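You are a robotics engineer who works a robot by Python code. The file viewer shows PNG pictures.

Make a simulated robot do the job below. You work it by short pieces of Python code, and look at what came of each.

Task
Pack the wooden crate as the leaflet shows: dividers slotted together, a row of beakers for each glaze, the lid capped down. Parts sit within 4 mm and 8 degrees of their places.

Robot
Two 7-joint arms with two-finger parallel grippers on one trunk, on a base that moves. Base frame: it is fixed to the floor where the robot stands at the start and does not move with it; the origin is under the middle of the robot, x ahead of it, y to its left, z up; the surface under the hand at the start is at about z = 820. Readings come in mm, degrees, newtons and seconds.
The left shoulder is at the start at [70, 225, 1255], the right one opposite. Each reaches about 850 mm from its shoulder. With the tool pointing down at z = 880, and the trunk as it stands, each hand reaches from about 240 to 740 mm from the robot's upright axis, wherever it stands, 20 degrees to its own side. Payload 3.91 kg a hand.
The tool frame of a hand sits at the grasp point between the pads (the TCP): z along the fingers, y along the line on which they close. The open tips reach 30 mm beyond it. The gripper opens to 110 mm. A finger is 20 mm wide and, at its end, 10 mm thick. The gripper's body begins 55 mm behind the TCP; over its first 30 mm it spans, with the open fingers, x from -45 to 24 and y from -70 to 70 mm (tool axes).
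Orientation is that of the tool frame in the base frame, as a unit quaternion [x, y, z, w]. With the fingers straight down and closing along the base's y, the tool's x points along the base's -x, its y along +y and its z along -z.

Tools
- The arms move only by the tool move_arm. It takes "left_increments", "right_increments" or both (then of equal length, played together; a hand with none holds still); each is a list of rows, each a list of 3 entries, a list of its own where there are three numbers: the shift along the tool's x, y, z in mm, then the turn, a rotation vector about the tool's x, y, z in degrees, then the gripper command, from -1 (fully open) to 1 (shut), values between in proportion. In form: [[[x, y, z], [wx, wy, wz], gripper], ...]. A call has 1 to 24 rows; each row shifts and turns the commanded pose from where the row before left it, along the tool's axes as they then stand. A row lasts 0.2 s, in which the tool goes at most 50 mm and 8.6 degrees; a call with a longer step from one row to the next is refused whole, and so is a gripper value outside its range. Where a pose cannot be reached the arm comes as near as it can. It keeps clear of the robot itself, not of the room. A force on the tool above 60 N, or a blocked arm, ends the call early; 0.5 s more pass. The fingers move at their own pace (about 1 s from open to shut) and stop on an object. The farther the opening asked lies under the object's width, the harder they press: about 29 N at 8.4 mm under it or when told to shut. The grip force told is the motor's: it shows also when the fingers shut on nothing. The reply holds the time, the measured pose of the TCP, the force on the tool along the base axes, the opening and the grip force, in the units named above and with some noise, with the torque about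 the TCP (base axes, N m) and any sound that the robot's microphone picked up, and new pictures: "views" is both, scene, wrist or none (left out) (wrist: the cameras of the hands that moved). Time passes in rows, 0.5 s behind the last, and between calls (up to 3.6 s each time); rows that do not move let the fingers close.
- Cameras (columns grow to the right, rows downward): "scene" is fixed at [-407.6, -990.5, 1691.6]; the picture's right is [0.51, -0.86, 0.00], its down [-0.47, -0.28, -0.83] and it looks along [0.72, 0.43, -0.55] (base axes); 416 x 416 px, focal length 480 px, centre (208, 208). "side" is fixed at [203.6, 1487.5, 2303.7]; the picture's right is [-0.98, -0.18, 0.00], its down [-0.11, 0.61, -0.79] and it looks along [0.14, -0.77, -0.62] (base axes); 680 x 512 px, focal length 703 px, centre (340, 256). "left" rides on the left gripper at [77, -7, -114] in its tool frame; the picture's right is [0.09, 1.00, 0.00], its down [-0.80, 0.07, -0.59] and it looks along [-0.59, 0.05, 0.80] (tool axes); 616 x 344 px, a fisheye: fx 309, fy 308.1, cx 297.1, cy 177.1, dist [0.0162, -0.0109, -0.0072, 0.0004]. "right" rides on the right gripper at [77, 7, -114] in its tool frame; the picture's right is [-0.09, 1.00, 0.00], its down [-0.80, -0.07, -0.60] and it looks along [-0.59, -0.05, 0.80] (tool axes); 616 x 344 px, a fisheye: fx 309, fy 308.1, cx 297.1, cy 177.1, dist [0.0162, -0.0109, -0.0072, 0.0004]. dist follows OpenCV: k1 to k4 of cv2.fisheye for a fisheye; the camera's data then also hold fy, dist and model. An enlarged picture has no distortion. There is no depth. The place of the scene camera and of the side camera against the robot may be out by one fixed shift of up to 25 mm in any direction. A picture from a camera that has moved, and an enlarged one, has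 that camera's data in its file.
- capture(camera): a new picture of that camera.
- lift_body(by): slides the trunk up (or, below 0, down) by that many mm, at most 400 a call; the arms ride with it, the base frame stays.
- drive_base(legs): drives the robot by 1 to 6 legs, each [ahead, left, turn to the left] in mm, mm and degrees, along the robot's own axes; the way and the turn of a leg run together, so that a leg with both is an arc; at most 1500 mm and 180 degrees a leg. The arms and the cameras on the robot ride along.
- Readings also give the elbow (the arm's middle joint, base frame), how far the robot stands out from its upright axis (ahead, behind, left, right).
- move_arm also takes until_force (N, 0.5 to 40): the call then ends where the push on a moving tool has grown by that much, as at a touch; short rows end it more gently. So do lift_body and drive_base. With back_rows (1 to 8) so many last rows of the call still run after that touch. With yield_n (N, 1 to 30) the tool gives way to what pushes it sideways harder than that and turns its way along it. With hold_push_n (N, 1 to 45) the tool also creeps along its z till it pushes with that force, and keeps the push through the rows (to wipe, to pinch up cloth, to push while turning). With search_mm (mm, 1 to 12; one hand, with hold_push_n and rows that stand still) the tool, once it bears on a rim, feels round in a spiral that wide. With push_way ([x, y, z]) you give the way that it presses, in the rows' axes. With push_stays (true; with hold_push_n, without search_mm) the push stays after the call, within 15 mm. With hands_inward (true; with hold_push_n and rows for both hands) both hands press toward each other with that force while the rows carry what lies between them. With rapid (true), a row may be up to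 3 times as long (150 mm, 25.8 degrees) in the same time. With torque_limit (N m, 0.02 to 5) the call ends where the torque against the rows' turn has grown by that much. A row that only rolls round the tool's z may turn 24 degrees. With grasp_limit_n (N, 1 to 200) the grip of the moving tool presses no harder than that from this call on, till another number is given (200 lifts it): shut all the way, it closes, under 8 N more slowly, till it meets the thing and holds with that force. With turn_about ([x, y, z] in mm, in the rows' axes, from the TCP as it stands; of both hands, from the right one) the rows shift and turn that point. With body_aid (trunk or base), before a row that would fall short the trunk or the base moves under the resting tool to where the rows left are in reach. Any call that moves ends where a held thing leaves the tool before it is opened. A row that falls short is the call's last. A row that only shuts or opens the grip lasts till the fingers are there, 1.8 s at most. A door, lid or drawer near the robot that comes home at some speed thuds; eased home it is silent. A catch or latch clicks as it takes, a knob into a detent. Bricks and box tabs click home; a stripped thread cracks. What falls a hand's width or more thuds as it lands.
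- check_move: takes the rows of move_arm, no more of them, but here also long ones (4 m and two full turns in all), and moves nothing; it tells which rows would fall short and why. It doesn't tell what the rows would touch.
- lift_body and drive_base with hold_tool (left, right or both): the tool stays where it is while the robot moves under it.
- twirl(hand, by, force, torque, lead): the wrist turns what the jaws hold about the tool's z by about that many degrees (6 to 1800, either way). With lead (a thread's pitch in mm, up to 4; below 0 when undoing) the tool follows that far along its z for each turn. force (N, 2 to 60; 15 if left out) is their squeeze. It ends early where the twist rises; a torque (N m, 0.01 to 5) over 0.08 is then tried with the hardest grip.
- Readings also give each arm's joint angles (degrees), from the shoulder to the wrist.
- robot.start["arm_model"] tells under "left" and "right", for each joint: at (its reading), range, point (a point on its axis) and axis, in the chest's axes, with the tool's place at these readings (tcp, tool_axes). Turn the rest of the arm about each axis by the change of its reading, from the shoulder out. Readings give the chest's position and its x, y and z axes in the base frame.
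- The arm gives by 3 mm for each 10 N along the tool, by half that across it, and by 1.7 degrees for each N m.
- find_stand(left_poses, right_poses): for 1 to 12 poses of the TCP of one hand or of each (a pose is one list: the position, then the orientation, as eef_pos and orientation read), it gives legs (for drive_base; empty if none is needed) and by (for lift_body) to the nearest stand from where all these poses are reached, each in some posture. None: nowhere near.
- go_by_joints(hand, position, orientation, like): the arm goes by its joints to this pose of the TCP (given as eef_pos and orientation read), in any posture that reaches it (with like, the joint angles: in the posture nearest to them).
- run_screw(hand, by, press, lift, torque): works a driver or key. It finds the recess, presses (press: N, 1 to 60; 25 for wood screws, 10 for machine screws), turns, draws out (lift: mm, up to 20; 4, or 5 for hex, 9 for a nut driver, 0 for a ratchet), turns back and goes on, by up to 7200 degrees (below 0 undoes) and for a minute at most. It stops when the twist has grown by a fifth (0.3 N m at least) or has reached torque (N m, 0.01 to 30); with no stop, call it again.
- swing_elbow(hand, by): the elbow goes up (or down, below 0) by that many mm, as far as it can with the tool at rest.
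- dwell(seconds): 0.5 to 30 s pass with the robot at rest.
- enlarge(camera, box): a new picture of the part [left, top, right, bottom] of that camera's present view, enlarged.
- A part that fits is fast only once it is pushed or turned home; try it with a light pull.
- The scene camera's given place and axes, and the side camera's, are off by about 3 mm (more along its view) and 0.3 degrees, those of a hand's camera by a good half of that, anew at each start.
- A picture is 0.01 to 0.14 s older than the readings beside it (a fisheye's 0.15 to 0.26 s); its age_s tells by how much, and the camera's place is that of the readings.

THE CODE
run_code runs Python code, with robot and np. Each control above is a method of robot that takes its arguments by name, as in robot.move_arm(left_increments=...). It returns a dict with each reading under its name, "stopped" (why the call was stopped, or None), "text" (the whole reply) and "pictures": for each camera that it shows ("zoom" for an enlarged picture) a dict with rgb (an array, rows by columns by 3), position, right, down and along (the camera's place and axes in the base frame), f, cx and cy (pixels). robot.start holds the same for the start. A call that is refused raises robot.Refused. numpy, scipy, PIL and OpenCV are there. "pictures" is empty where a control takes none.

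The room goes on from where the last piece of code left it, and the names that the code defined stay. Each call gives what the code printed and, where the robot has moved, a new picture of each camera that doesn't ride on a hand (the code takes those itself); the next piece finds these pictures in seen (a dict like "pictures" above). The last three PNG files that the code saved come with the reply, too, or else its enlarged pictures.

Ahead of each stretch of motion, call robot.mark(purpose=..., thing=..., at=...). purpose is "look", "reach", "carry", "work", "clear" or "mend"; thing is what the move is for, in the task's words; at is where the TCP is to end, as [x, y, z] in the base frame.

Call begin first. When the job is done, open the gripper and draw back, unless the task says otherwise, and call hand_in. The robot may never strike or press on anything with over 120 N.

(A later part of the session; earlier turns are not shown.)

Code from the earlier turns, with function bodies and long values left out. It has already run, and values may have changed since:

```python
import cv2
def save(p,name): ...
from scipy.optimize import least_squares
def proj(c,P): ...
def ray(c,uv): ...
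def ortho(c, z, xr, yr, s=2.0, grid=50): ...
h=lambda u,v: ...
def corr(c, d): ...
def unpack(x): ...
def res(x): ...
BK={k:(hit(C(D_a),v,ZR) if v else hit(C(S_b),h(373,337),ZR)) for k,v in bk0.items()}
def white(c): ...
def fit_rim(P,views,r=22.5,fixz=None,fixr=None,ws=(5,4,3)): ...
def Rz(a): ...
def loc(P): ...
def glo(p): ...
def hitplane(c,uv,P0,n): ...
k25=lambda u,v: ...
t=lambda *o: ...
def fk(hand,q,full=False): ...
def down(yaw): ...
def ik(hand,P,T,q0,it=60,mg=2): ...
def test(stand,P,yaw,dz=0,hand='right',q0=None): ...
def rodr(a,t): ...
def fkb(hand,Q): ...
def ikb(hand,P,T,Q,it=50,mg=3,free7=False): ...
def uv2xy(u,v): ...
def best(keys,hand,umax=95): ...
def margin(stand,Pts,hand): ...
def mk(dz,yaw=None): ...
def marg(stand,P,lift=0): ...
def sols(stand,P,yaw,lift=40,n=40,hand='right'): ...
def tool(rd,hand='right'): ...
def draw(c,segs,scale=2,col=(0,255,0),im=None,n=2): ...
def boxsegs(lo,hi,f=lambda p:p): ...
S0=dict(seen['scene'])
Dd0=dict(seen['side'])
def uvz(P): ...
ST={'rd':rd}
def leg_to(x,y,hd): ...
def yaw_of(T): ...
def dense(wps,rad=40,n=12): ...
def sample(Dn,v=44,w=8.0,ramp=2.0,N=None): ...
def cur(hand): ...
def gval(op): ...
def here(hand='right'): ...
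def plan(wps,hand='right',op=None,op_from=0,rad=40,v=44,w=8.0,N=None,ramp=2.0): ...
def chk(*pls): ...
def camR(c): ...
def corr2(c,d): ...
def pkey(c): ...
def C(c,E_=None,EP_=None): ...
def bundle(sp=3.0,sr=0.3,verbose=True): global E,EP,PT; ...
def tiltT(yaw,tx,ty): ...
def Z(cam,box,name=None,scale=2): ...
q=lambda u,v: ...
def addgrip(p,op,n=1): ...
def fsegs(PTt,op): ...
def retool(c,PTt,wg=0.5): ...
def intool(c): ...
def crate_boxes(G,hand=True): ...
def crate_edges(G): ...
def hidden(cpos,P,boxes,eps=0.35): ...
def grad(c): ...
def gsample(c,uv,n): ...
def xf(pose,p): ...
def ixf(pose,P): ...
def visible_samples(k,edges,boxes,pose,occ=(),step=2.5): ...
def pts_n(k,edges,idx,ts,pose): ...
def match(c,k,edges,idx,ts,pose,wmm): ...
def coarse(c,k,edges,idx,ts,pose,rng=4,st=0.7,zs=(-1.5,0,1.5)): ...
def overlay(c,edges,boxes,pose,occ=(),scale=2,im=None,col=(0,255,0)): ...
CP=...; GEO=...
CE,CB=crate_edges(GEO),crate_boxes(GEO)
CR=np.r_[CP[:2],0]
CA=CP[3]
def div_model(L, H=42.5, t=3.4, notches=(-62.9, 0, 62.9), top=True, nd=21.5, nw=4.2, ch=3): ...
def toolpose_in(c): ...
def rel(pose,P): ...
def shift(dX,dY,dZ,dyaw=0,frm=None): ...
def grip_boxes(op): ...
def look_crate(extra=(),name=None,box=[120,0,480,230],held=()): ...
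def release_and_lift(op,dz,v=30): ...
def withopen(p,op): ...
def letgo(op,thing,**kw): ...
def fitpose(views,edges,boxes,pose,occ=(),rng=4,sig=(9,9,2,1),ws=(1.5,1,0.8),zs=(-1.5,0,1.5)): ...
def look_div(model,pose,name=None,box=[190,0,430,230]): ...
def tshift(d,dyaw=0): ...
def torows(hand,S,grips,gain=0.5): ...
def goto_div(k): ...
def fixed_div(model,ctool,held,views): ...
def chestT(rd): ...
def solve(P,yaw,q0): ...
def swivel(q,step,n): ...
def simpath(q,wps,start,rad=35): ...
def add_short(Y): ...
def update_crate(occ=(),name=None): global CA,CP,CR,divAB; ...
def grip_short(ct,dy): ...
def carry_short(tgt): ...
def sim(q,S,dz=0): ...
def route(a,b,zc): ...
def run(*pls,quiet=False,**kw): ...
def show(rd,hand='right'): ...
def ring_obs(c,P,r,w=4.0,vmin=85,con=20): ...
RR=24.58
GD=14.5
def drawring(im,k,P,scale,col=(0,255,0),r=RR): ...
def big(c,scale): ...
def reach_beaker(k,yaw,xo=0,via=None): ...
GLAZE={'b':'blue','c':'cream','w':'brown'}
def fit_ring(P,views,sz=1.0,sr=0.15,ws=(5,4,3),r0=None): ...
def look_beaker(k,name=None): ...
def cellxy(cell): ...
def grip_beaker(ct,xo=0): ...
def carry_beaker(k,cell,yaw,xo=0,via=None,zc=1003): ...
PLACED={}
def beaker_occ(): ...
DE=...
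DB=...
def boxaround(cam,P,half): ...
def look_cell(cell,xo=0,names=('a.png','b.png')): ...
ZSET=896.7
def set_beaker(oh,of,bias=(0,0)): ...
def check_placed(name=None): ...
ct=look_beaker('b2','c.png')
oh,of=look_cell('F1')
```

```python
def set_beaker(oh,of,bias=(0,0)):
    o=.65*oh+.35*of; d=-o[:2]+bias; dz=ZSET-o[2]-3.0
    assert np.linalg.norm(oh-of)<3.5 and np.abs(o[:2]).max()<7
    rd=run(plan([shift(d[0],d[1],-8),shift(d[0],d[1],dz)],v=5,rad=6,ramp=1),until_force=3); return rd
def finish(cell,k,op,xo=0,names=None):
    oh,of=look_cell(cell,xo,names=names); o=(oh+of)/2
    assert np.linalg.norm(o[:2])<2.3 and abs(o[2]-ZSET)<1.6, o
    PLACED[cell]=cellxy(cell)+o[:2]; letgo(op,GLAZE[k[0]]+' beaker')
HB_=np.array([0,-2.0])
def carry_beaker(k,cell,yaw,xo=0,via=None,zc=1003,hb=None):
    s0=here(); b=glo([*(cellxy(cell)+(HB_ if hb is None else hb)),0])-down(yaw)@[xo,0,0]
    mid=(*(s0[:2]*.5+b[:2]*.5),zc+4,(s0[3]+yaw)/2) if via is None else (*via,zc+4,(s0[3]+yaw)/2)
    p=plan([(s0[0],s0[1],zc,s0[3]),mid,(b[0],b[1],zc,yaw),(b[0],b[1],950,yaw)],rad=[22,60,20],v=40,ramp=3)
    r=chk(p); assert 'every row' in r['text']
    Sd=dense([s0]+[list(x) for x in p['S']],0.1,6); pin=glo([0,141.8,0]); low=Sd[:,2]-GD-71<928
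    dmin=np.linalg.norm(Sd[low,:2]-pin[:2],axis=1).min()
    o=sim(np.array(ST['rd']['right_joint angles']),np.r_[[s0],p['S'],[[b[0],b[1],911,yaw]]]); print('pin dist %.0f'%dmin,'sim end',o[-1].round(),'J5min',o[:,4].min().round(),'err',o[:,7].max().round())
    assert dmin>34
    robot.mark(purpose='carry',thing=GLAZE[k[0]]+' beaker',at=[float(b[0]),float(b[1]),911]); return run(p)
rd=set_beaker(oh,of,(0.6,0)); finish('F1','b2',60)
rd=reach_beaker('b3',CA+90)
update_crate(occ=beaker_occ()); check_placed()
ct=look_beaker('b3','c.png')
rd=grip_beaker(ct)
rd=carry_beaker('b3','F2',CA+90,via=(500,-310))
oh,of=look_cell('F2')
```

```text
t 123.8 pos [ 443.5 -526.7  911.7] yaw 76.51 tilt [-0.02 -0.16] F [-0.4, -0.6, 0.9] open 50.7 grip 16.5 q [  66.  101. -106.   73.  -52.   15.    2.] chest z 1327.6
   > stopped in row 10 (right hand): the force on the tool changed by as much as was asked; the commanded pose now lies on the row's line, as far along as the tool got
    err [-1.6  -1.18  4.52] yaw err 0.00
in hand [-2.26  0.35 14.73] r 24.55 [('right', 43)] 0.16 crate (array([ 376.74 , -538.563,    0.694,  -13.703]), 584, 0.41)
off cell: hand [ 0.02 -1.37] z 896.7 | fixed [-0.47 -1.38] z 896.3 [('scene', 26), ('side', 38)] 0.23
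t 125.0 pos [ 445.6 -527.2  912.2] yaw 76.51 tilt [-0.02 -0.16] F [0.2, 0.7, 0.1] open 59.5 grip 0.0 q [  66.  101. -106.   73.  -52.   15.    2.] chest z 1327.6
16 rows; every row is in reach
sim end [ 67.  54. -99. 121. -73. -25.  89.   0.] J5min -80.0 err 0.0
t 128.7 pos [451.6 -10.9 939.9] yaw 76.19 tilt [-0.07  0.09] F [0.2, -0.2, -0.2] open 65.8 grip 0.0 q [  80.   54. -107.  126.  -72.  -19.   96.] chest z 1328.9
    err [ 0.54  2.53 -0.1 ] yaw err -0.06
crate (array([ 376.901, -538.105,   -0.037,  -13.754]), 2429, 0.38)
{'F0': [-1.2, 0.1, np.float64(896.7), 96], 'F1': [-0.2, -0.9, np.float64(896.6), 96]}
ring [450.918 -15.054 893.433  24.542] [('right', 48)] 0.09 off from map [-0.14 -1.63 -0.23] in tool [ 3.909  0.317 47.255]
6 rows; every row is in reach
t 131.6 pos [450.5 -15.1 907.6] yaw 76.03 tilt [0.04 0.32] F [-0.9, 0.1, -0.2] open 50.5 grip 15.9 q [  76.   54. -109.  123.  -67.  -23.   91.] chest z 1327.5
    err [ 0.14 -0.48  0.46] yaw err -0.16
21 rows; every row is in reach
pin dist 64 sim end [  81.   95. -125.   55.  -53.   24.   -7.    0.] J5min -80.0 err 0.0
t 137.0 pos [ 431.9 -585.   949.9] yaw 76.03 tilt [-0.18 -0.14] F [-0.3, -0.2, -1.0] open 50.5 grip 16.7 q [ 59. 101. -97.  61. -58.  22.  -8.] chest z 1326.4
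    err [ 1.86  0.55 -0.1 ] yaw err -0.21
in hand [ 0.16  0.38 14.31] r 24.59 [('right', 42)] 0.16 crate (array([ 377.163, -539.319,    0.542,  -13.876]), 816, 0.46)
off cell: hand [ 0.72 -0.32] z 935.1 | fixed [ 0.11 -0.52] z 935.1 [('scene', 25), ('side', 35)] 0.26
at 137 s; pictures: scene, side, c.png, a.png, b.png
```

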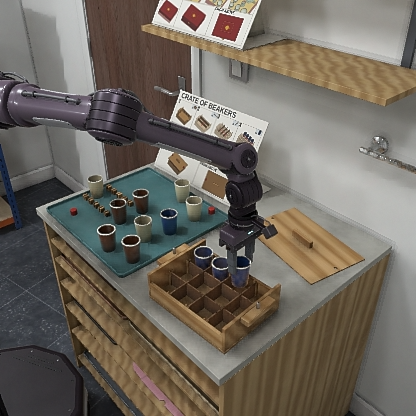

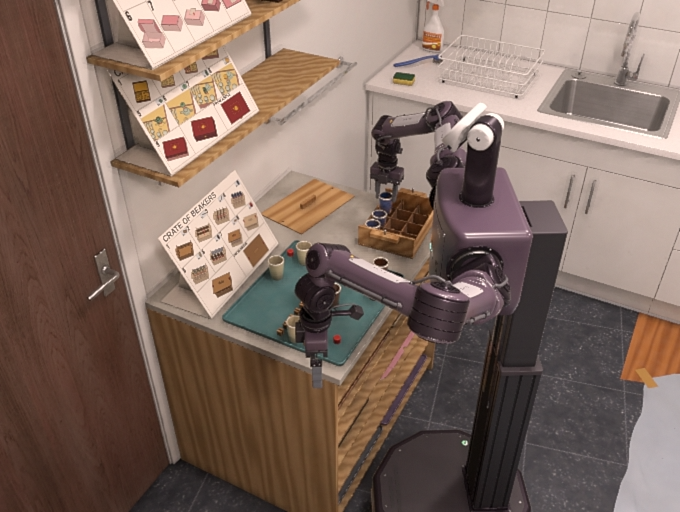

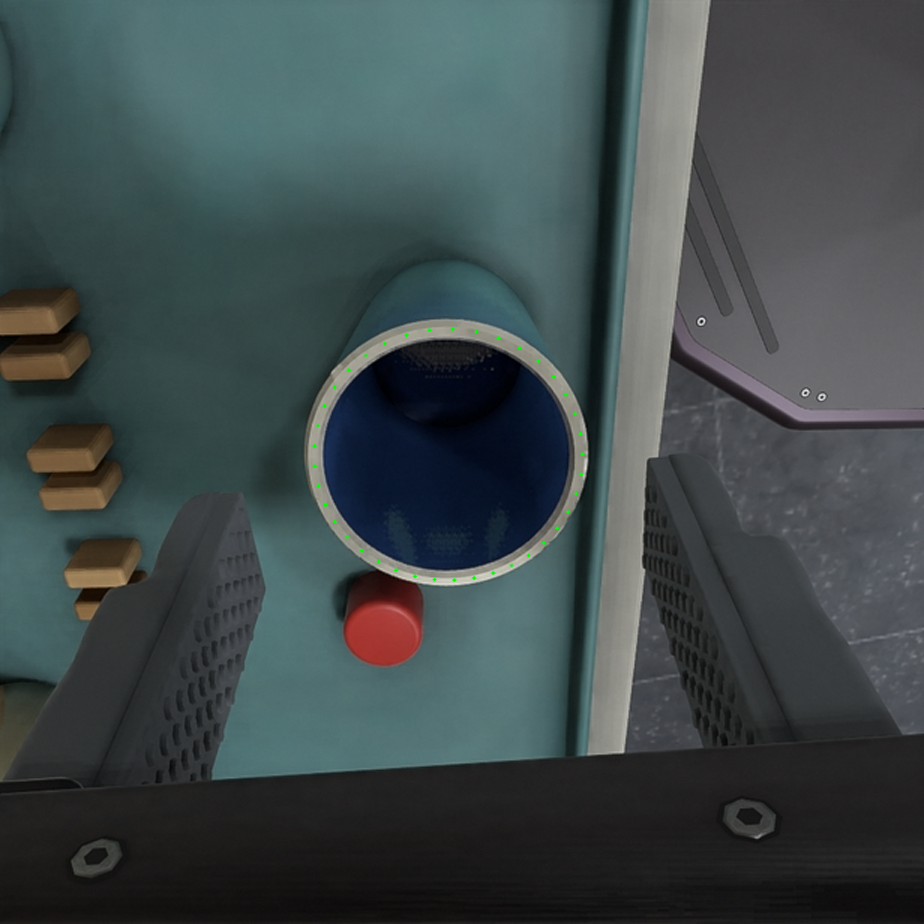

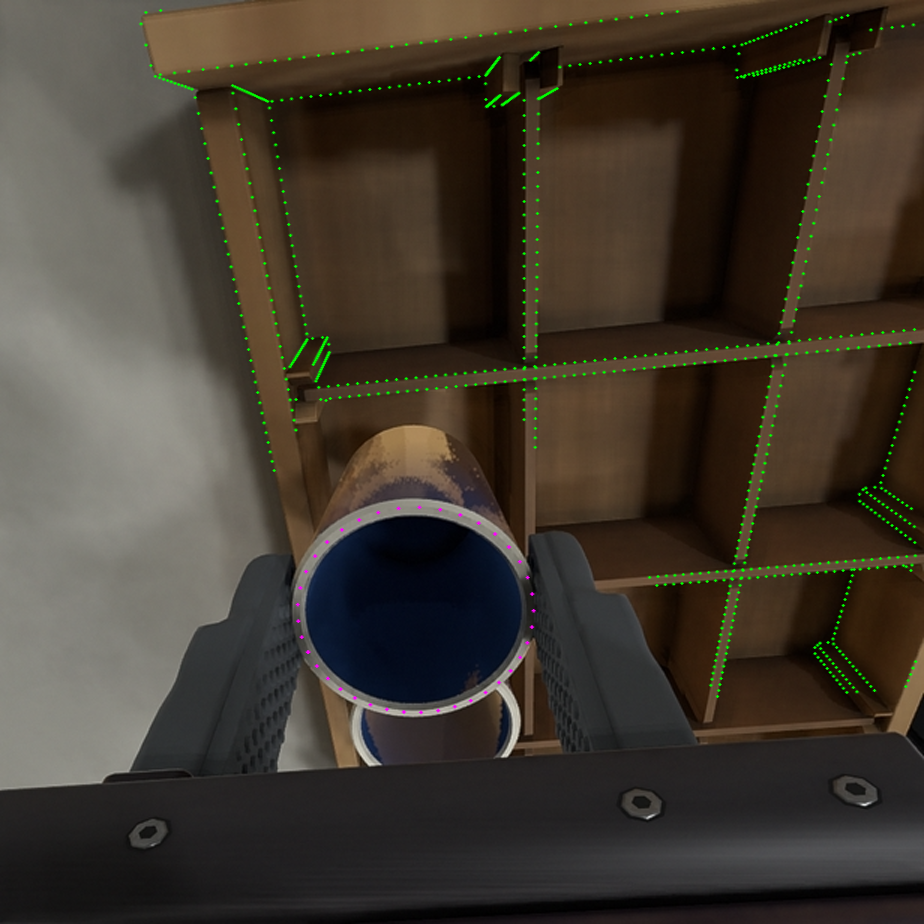

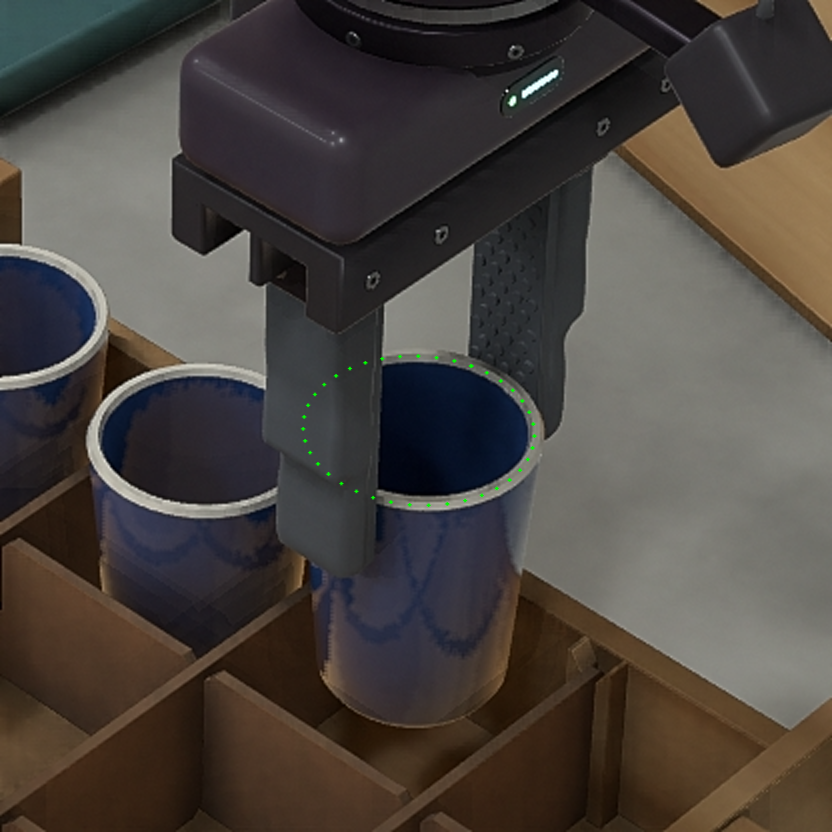

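```python
rd=set_beaker(oh,of,(0.6,0.5)); finish('F2','b3',60)
rd=reach_beaker('b4',CA+90)
update_crate(occ=beaker_occ()); check_placed()
ct=look_beaker('b4')
rd=grip_beaker(ct)
rd=carry_beaker('b4','F3',CA+90,hb=np.array([0,0.]))
oh,of=look_cell('F3')
```

```text
t 139.4 pos [ 432.6 -584.2  909.9] yaw 76.03 tilt [-0.18 -0.14] F [0.1, 0.2, -0.5] open 50.5 grip 16.5 q [  57.   96. -104.   58.  -49.   26.   -3.] chest z 1326.4
    err [ 0.4  -0.05  1.39] yaw err 0.00
in hand [ 0.08  0.32 14.4 ] r 24.58 [('right', 43)] 0.15 crate (array([ 377.702, -540.432,   -0.607,  -13.889]), 597, 0.52)
off cell: hand [0.31 1.16] z 896.9 | fixed [ 0.08 -0.34] z 896.3 [('scene', 28), ('side', 35)] 0.17
t 140.2 pos [ 433.1 -584.1  909.7] yaw 76.19 tilt [-0.25 -0.05] F [0.8, 0.0, -0.5] open 60.5 grip 0.1 q [  57.   96. -104.   58.  -49.   26.   -3.] chest z 1326.4
12 rows; every row is in reach
sim end [ 63.  81. -89.  93. -64.  -6.  37.   0.] J5min -72.0 err 0.0
t 143.7 pos [ 563.7 -274.1  939.5] yaw 76.35 tilt [ 0.16 -0.02] F [0.2, -0.3, -0.4] open 66.3 grip 0.1 q [ 63.  85. -85.  98. -68.  -6.  38.] chest z 1329.2
    err [-4.35 -0.77 -0.5 ] yaw err 0.11
crate (array([ 376.79 , -538.222,    0.073,  -13.72 ]), 2431, 0.41)
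{'F0': [-1.1, 0.3, np.float64(896.8), 96], 'F1': [-0.2, -0.9, np.float64(896.5), 96], 'F2': [0.6, -0.0, np.float64(896.3), 96]}
ring [ 568.072 -274.683  893.755   24.59 ] [('right', 48)] 0.12 off from map [ 0.02 -1.36  0.09] in tool [-0.294 -3.271 45.927]
6 rows; every row is in reach
t 146.1 pos [ 567.7 -275.7  909.2] yaw 76.19 tilt [-0.07  0.09] F [-0.8, 0.0, 0.8] open 50.0 grip 16.4 q [ 60.  82. -87.  94. -64.  -6.  36.] chest z 1329.2
    err [ 0.75 -1.11  1.13] yaw err -0.16
17 rows; every row is in reach
pin dist 98 sim end [ 40.  84. -99.  32. -44.  44.  -7.   0.] J5min -78.0 err 0.0
t 150.0 pos [ 417.7 -646.8  949.4] yaw 76.19 tilt [ 0.05 -0.25] F [-0.2, 0.2, -0.6] open 50.0 grip 15.8 q [  54.   90. -102.   36.  -57.   36.  -17.] chest z 1327.7
    err [ 2.18 -2.   -0.6 ] yaw err -0.09
in hand [-1.47  0.28 14.66] r 24.56 [('right', 37)] 0.13 crate (array([ 376.844, -539.913,   -1.2  ,  -13.796]), 423, 0.31)
off cell: hand [2.48 2.07] z 936.2 | fixed [2.61 2.17] z 934.3 [('scene', 22), ('side', 23)] 0.21
at 150 s; pictures: scene, side, a.png, b.png
```

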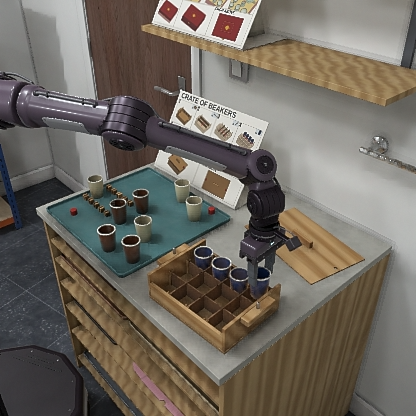

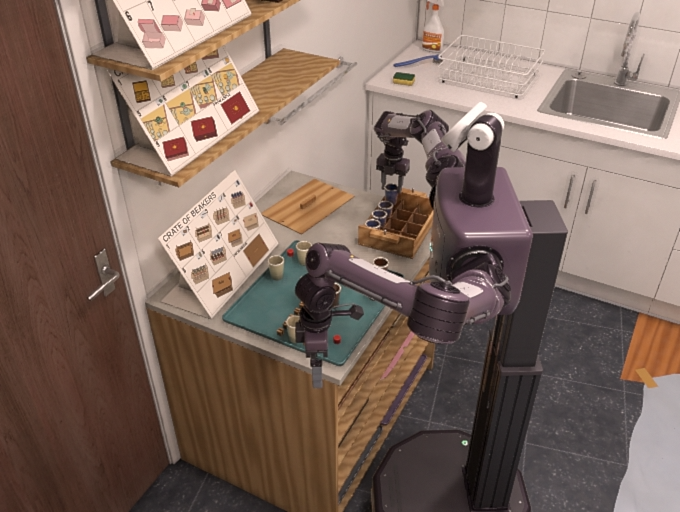

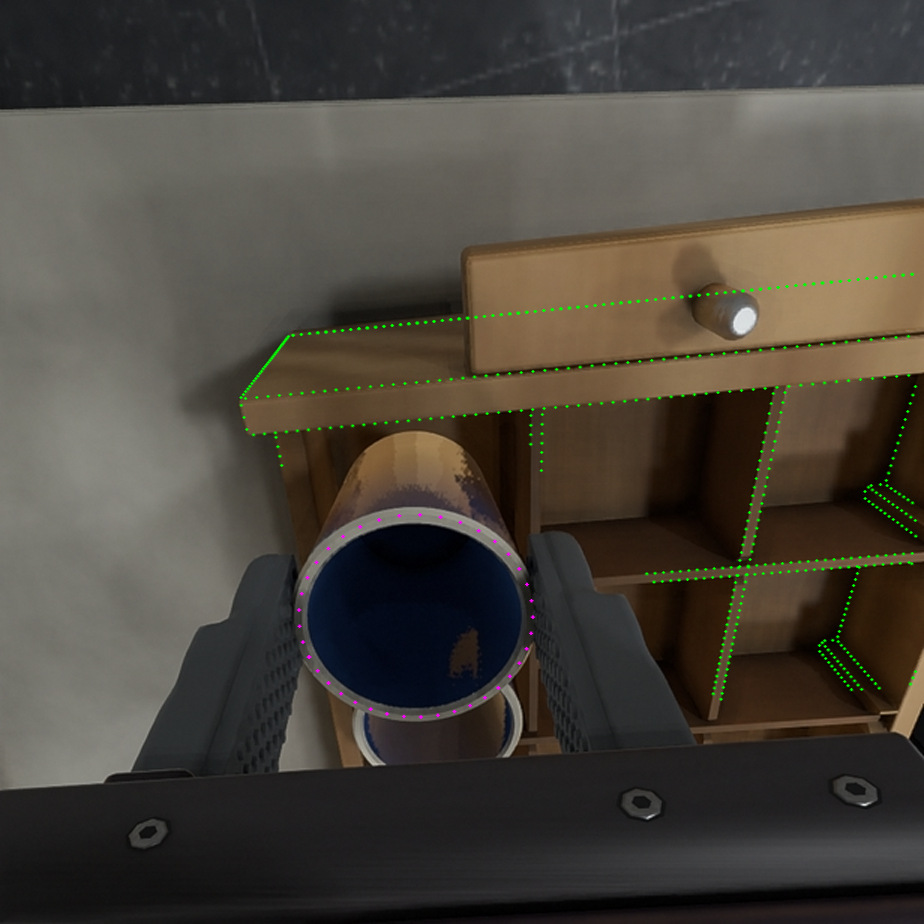

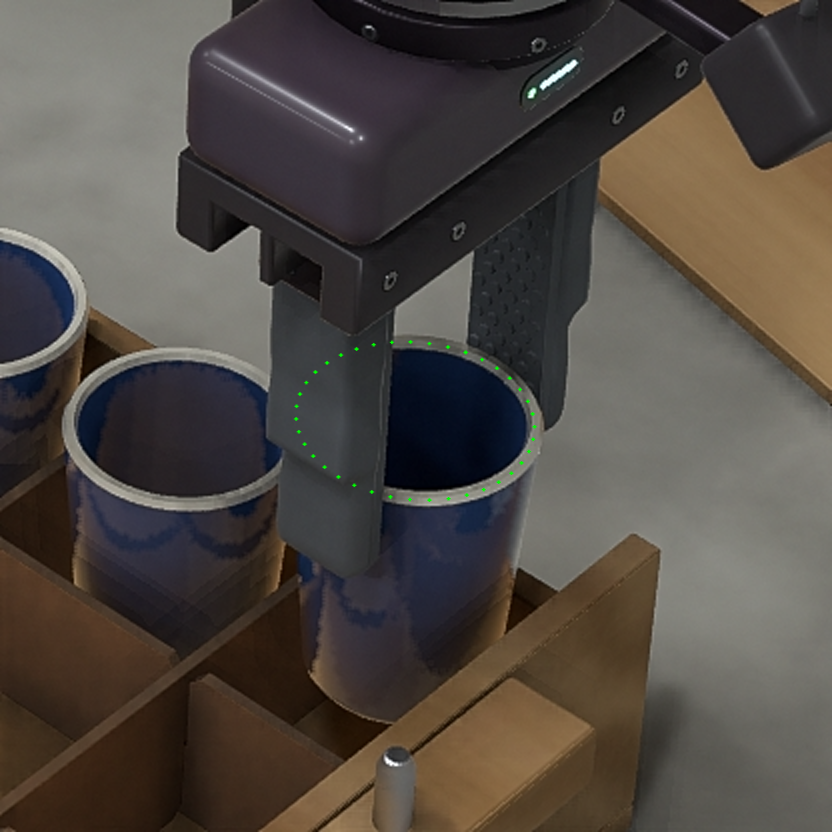

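```python
rd=set_beaker(oh,of,(0.3,0.4)); finish('F3','b4',60)
rd=reach_beaker('c4',CA+60,xo=-4)
update_crate(occ=beaker_occ()); check_placed()
ct=look_beaker('c4','c.png')
rd=grip_beaker(ct,xo=-3.5)
rd=carry_beaker('c4','M0',CA+60,xo=-4,zc=1016,hb=np.array([-1,-3.]))
oh,of=look_cell('M0',xo=-4)
```

```text
t 152.5 pos [ 416.2 -645.6  912.1] yaw 76.19 tilt [ 0.14 -0.18] F [0.3, 1.3, 0.2] open 50.0 grip 16.0 q [  46.   87. -106.   37.  -42.   42.   -5.] chest z 1327.3
   > stopped in row 10 (right hand): the force on the tool changed by as much as was asked; the commanded pose now lies on the row's line, as far along as the tool got
    err [1.07 2.33 4.53] yaw err -0.00
in hand [-2.17  0.28 15.23] r 24.49 [('right', 37)] 0.14 crate (array([ 377.597, -539.868,    0.034,  -13.79 ]), 274, 0.32)
off cell: hand [-0.95  2.49] z 896.2 | fixed [-1.88  2.06] z 896.5 [('scene', 21), ('side', 28)] 0.27
Traceback (most recent call last):
  File "code66", line 2, in <module>
    rd=set_beaker(oh,of,(0.3,0.4)); finish('F3','b4',60)
                                    ~~~~~~^^^^^^^^^^^^^^
  File "code64", line 8, in finish
    assert np.linalg.norm(o[:2])<2.3 and abs(o[2]-ZSET)<1.6, o
           ^^^^^^^^^^^^^^^^^^^^^^^^^^^^^^^^^^^^^^^^^^^^^^^^
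AssertionError: [ -1.413   2.275 896.331]
at 153 s; pictures: scene, side, 263_zoom.png, 264_zoom.png, 265_zoom.png
```

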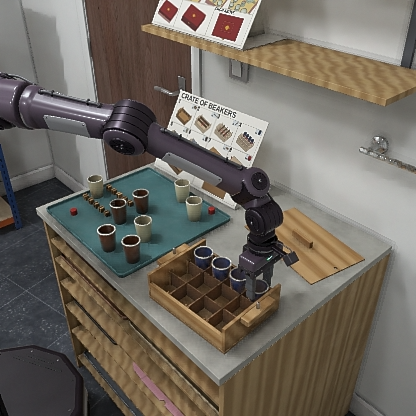

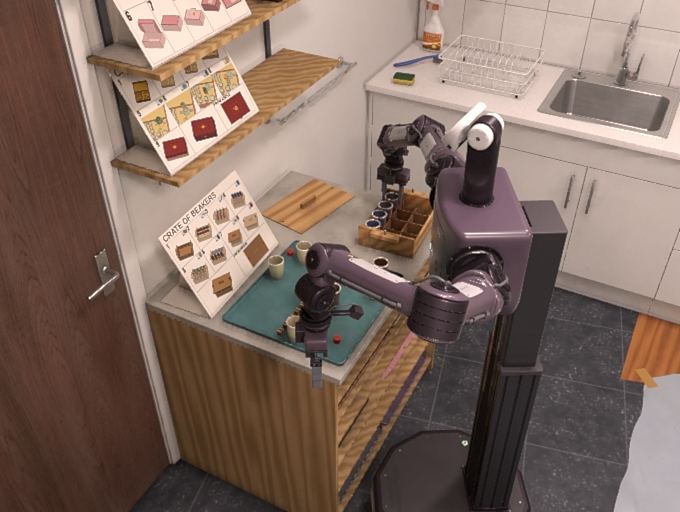

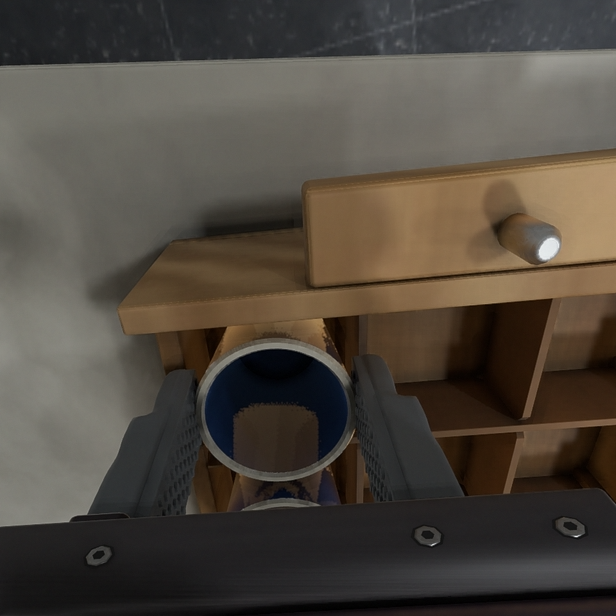

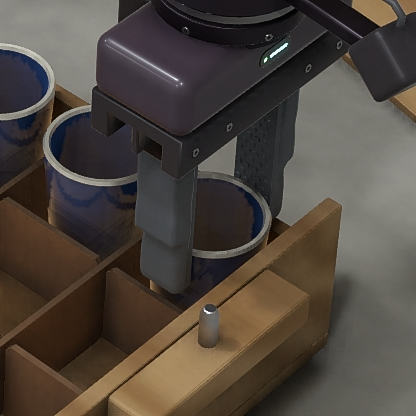

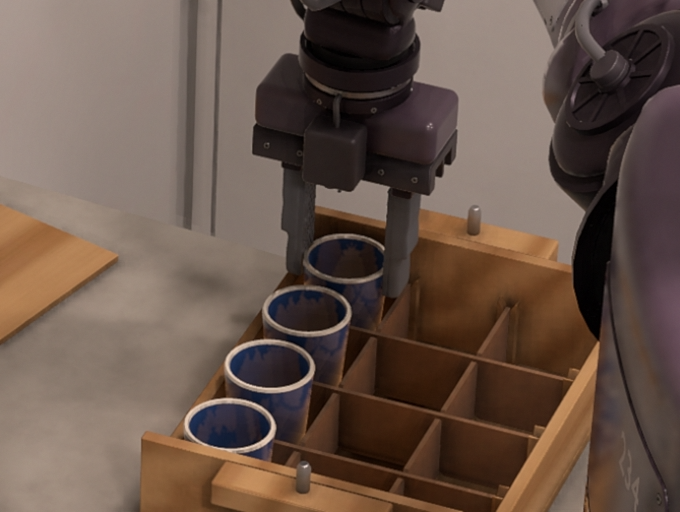

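```python
def nudge(d):
    return run(plan([shift(d[0]*.2,d[1]*.2,1.3),shift(d[0],d[1],1.3),shift(d[0],d[1],-1.8)],v=1.6,rad=0.6,ramp=1),until_force=3)
rd=nudge([1.6,-2.1]); finish('F3','b4',60)
```

```text
t 154.2 pos [ 415.8 -649.6  911.5] yaw 76.28 tilt [0.25 0.05] F [0.7, -1.0, 0.7] open 50.0 grip 15.9 q [  45.   86. -106.   34.  -42.   44.   -5.] chest z 1327.3
   > stopped in row 5 (right hand): the force on the tool changed by as much as was asked; the commanded pose now lies on the row's line, as far along as the tool got
    err [-1.46 -1.58  1.2 ] yaw err 0.09
in hand [-2.22  0.22 15.17] r 24.50 [('right', 37)] 0.14 crate (array([ 376.36 , -539.635,   -0.314,  -13.756]), 264, 0.31)
off cell: hand [ 1.54 -1.29] z 896.5 | fixed [ 0.47 -1.46] z 896.6 [('scene', 23), ('side', 28)] 0.28
t 155.4 pos [ 416.7 -649.3  911.7] yaw 76.28 tilt [0.09 0.07] F [0.7, -0.5, 0.3] open 59.9 grip 0.1 q [  45.   86. -106.   34.  -42.   44.   -5.] chest z 1327.4
at 155 s; pictures: scene, side, 268_zoom.png, 269_zoom.png, 270_zoom.png
```

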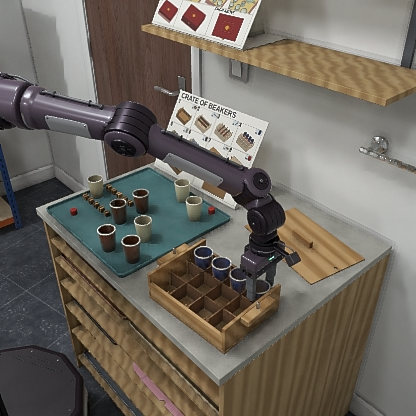

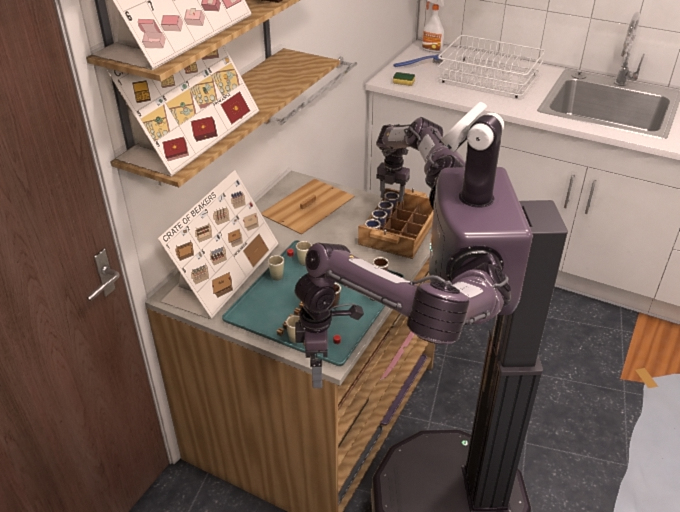

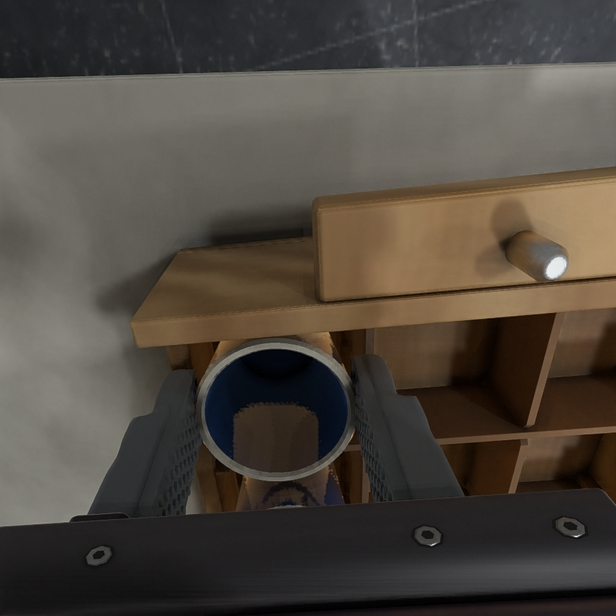

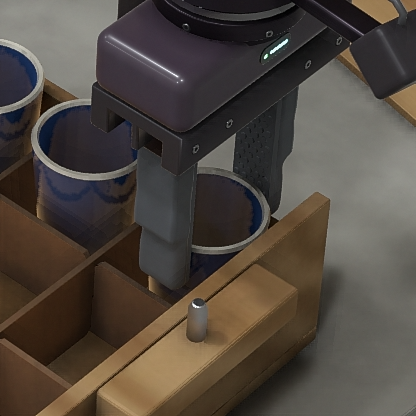

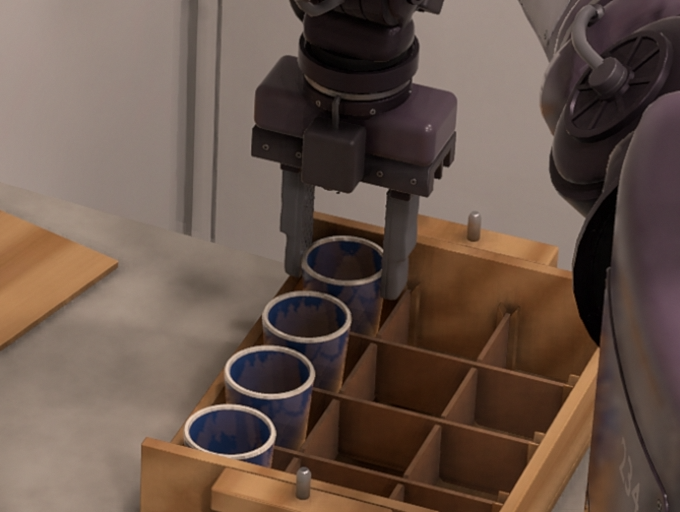

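```python
def carry_beaker(k,cell,yaw,xo=0,via=None,zc=1003,hb=None,z0=1000):
    s0=here(); b=glo([*(cellxy(cell)+(HB_ if hb is None else hb)),0])-down(yaw)@[xo,0,0]; zm=max((z0+zc)/2+4,zc-3)
    mid=(*(s0[:2]*.5+b[:2]*.5),zm,(s0[3]+yaw)/2) if via is None else (*via,zm,(s0[3]+yaw)/2)
    p=plan([(s0[0],s0[1],z0,s0[3]),mid,(b[0],b[1],zc,yaw),(b[0],b[1],950,yaw)],rad=[22,60,20],v=40,ramp=3)
    r=chk(p); assert 'every row' in r['text']
    Sd=dense([s0]+[list(x) for x in p['S']],0.1,6); pin=glo([0,141.8,0]); low=Sd[:,2]-GD-71<928
    dmin=np.linalg.norm(Sd[low,:2]-pin[:2],axis=1).min()
    o=sim(np.array(ST['rd']['right_joint angles']),np.r_[[s0],p['S'],[[b[0],b[1],911,yaw]]]); print('pin dist %.0f'%dmin,'sim end',o[-1].round(),'J5min',o[:,4].min().round(),'err',o[:,7].max().round())
    assert dmin>33
    robot.mark(purpose='carry',thing=GLAZE[k[0]]+' beaker',at=[float(b[0]),float(b[1]),911]); return run(p)
rd=reach_beaker('c4',CA+60,xo=-4)
update_crate(occ=beaker_occ()); check_placed()
ct=look_beaker('c4','c.png')
rd=grip_beaker(ct,xo=-3.5)
rd=carry_beaker('c4','M0',CA+60,xo=-4,zc=1020,hb=np.array([-1,-3.]))
oh,of=look_cell('M0',xo=-4)
```

```text
21 rows; every row is in reach
sim end [ 73.  33. -94.  83. -75. -13. 104.   0.] J5min -81.0 err 0.0
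t 160.7 pos [607.5  56.3 943.8] yaw 46.67 tilt [ 0.09 -0.21] F [-0.9, 0.5, 1.3] open 65.9 grip 0.0 q [  86.   34. -107.   91.  -71.   -4.  113.] chest z 1329.9
    err [-3.57  0.75  3.8 ] yaw err 0.39
crate (array([ 376.833, -538.126,    0.053,  -13.74 ]), 2334, 0.41)
{'F0': [-1.1, 0.2, np.float64(896.8), 96], 'F1': [-0.2, -0.8, np.float64(896.6), 96], 'F2': [0.6, 0.3, np.float64(896.6), 96], 'F3': [1.1, -0.8, np.float64(896.7), 96]}
ring [612.92   54.608 893.567  24.563] [('right', 32)] 0.09 off from map [-0.92 -3.83 -0.1 ] in tool [-2.542 -4.66  50.599]
6 rows; every row is in reach
t 163.1 pos [611.8  52.5 905.1] yaw 46.52 tilt [-0.29  0.38] F [0.0, 0.2, -0.4] open 51.0 grip 16.0 q [  82.   33. -109.   86.  -66.   -5.  109.] chest z 1329.8
    err [ 1.57  0.1  -2.6 ] yaw err -0.15
21 rows; every row is in reach
pin dist 40 sim end [  95.  118. -123.   93.  -62.   -4.   31.    0.] J5min -84.0 err 0.0
t 168.4 pos [ 392.5 -450.9  951.3] yaw 46.26 tilt [ 0.15 -0.06] F [1.0, 0.1, -0.3] open 51.0 grip 16.3 q [  66.  118. -101.  101.  -55.    5.   39.] chest z 1327.8
    err [-2.29  1.14  1.3 ] yaw err 0.00
in hand [-5.32  0.19 12.92] r 24.75 [('right', 40)] 0.3 crate (array([ 376.18 , -537.008,   -0.247,  -13.705]), 661, 0.43)
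off cell: hand [-2.33 -2.33] z 938.8 | fixed [-3.78 -0.97] z 938.2 [('scene', 40), ('side', 30)] 0.38
at 168 s; pictures: scene, side, c.png, a.png, b.png
```

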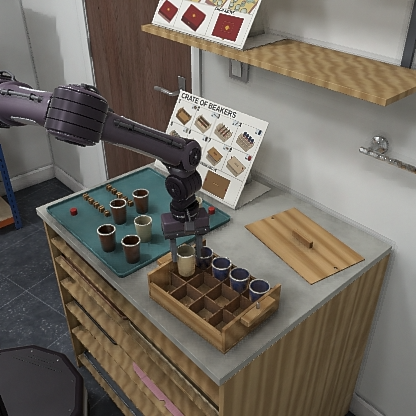

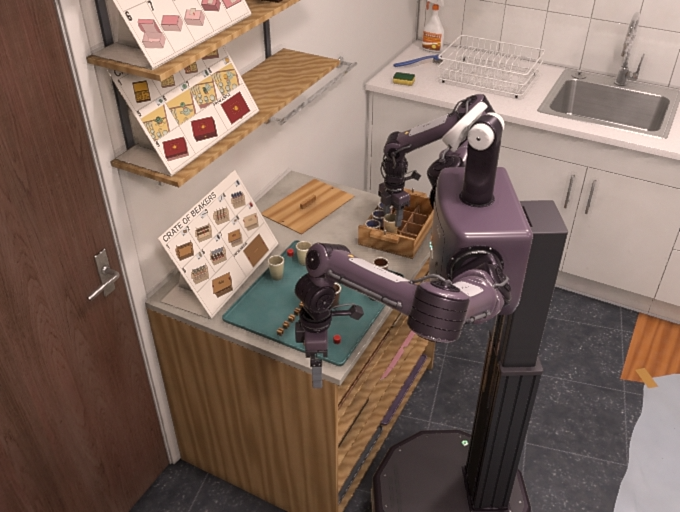

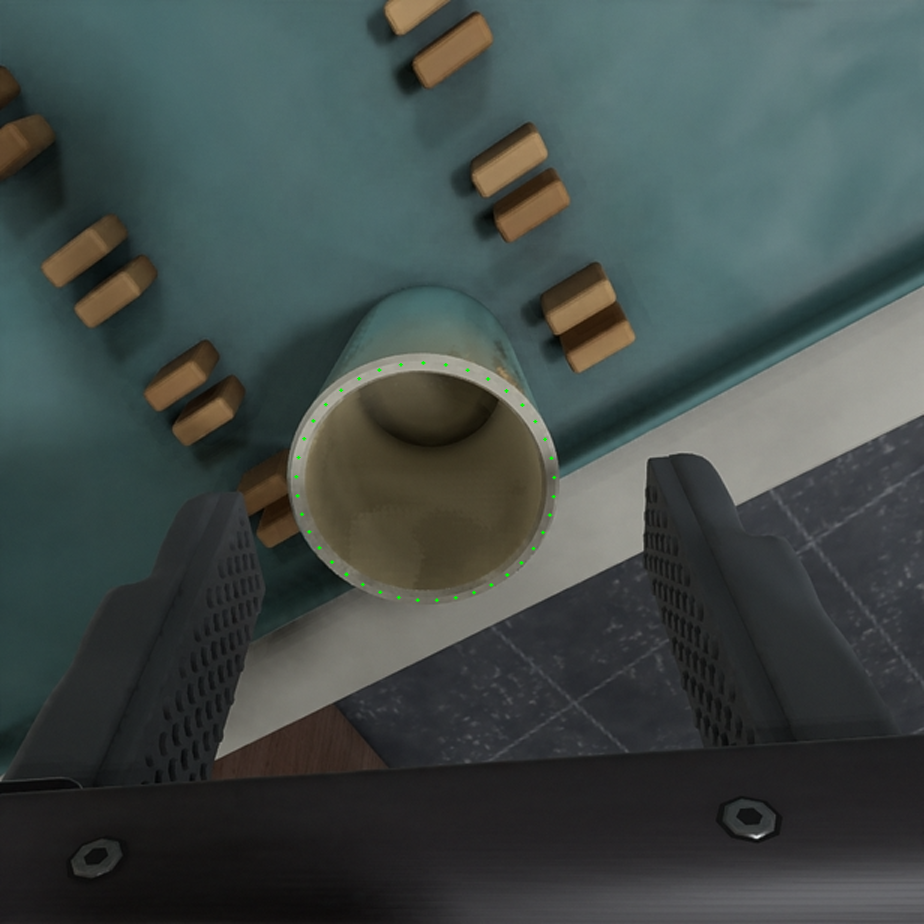

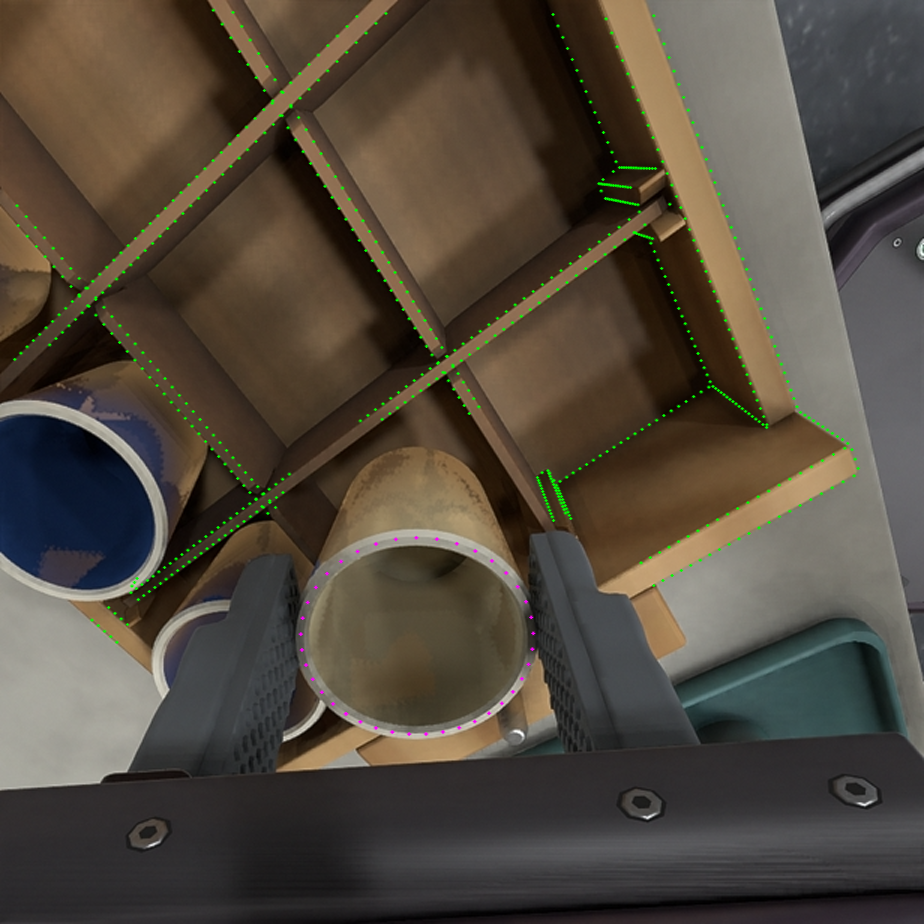

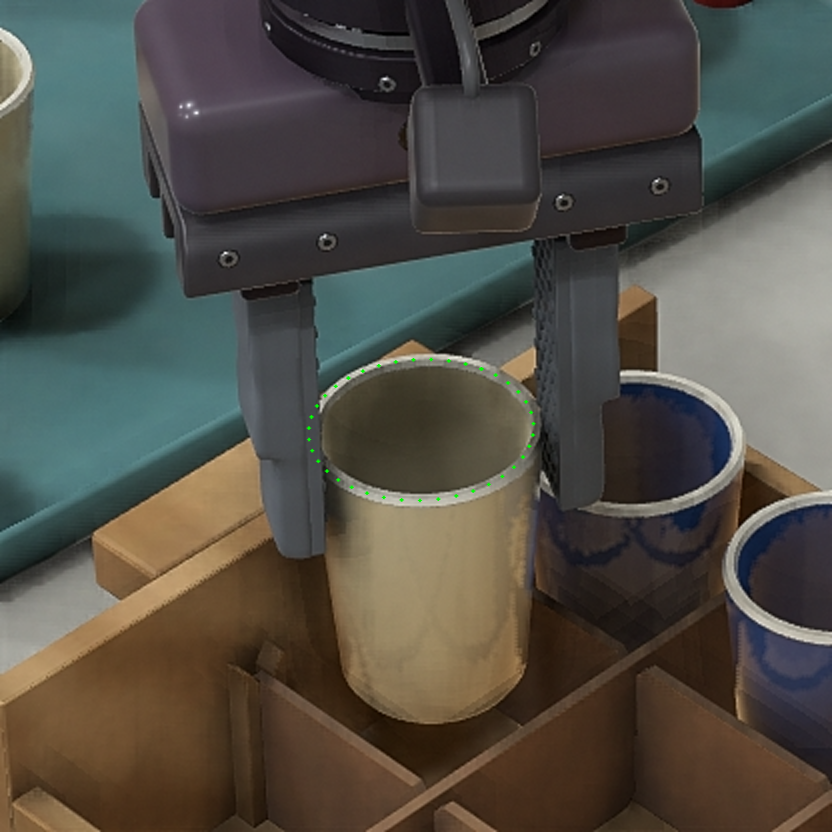

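```python
def finger_room(cell,relyaw,xo,op,off=(0,0)):
    T=down(relyaw)[:2,:2]; c=cellxy(cell)+off-T@[xo,0]; out=[]
    g=np.array([(x,s*y) for s in(1,-1) for x in np.linspace(-10.5,10.5,8) for y in(op/2,op/2+10.8)])@T.T+c
    d={k:round(float(np.linalg.norm(g-v,axis=1).min()-26.4),1) for k,v in PLACED.items() if k!=cell}
    print('room: wall %.1f'%(GEO['hy']-np.abs(g[:,1]).max()),{k:v for k,v in d.items() if v<15})
finger_room('M0',60,-5.3,57)
rd=set_beaker(oh,of,(0,-0.3))
oh,of=look_cell('M0',xo=-5)
```

```text
room: wall 5.9 {'F0': 2.5}
t 171.3 pos [ 395.7 -450.2  908.9] yaw 46.26 tilt [ 0.15 -0.06] F [0.9, 0.3, -0.4] open 51.0 grip 16.2 q [  65.  112. -108.   97.  -48.    5.   40.] chest z 1327.8
   > stopped in row 11 (right hand): the force on the tool changed by as much as was asked; the commanded pose now lies on the row's line, as far along as the tool got
    err [ 0.07 -0.14  2.48] yaw err 0.00
in hand [-5.82  0.49 13.51] r 24.68 [('right', 42)] 0.34 crate (array([ 375.992, -539.594,   -0.343,  -13.716]), 509, 0.42)
off cell: hand [0.63 2.42] z 895.8 | fixed [0.04 1.4 ] z 896.5 [('scene', 43), ('side', 22)] 0.44
at 171 s; pictures: scene, side, a.png, b.png
```

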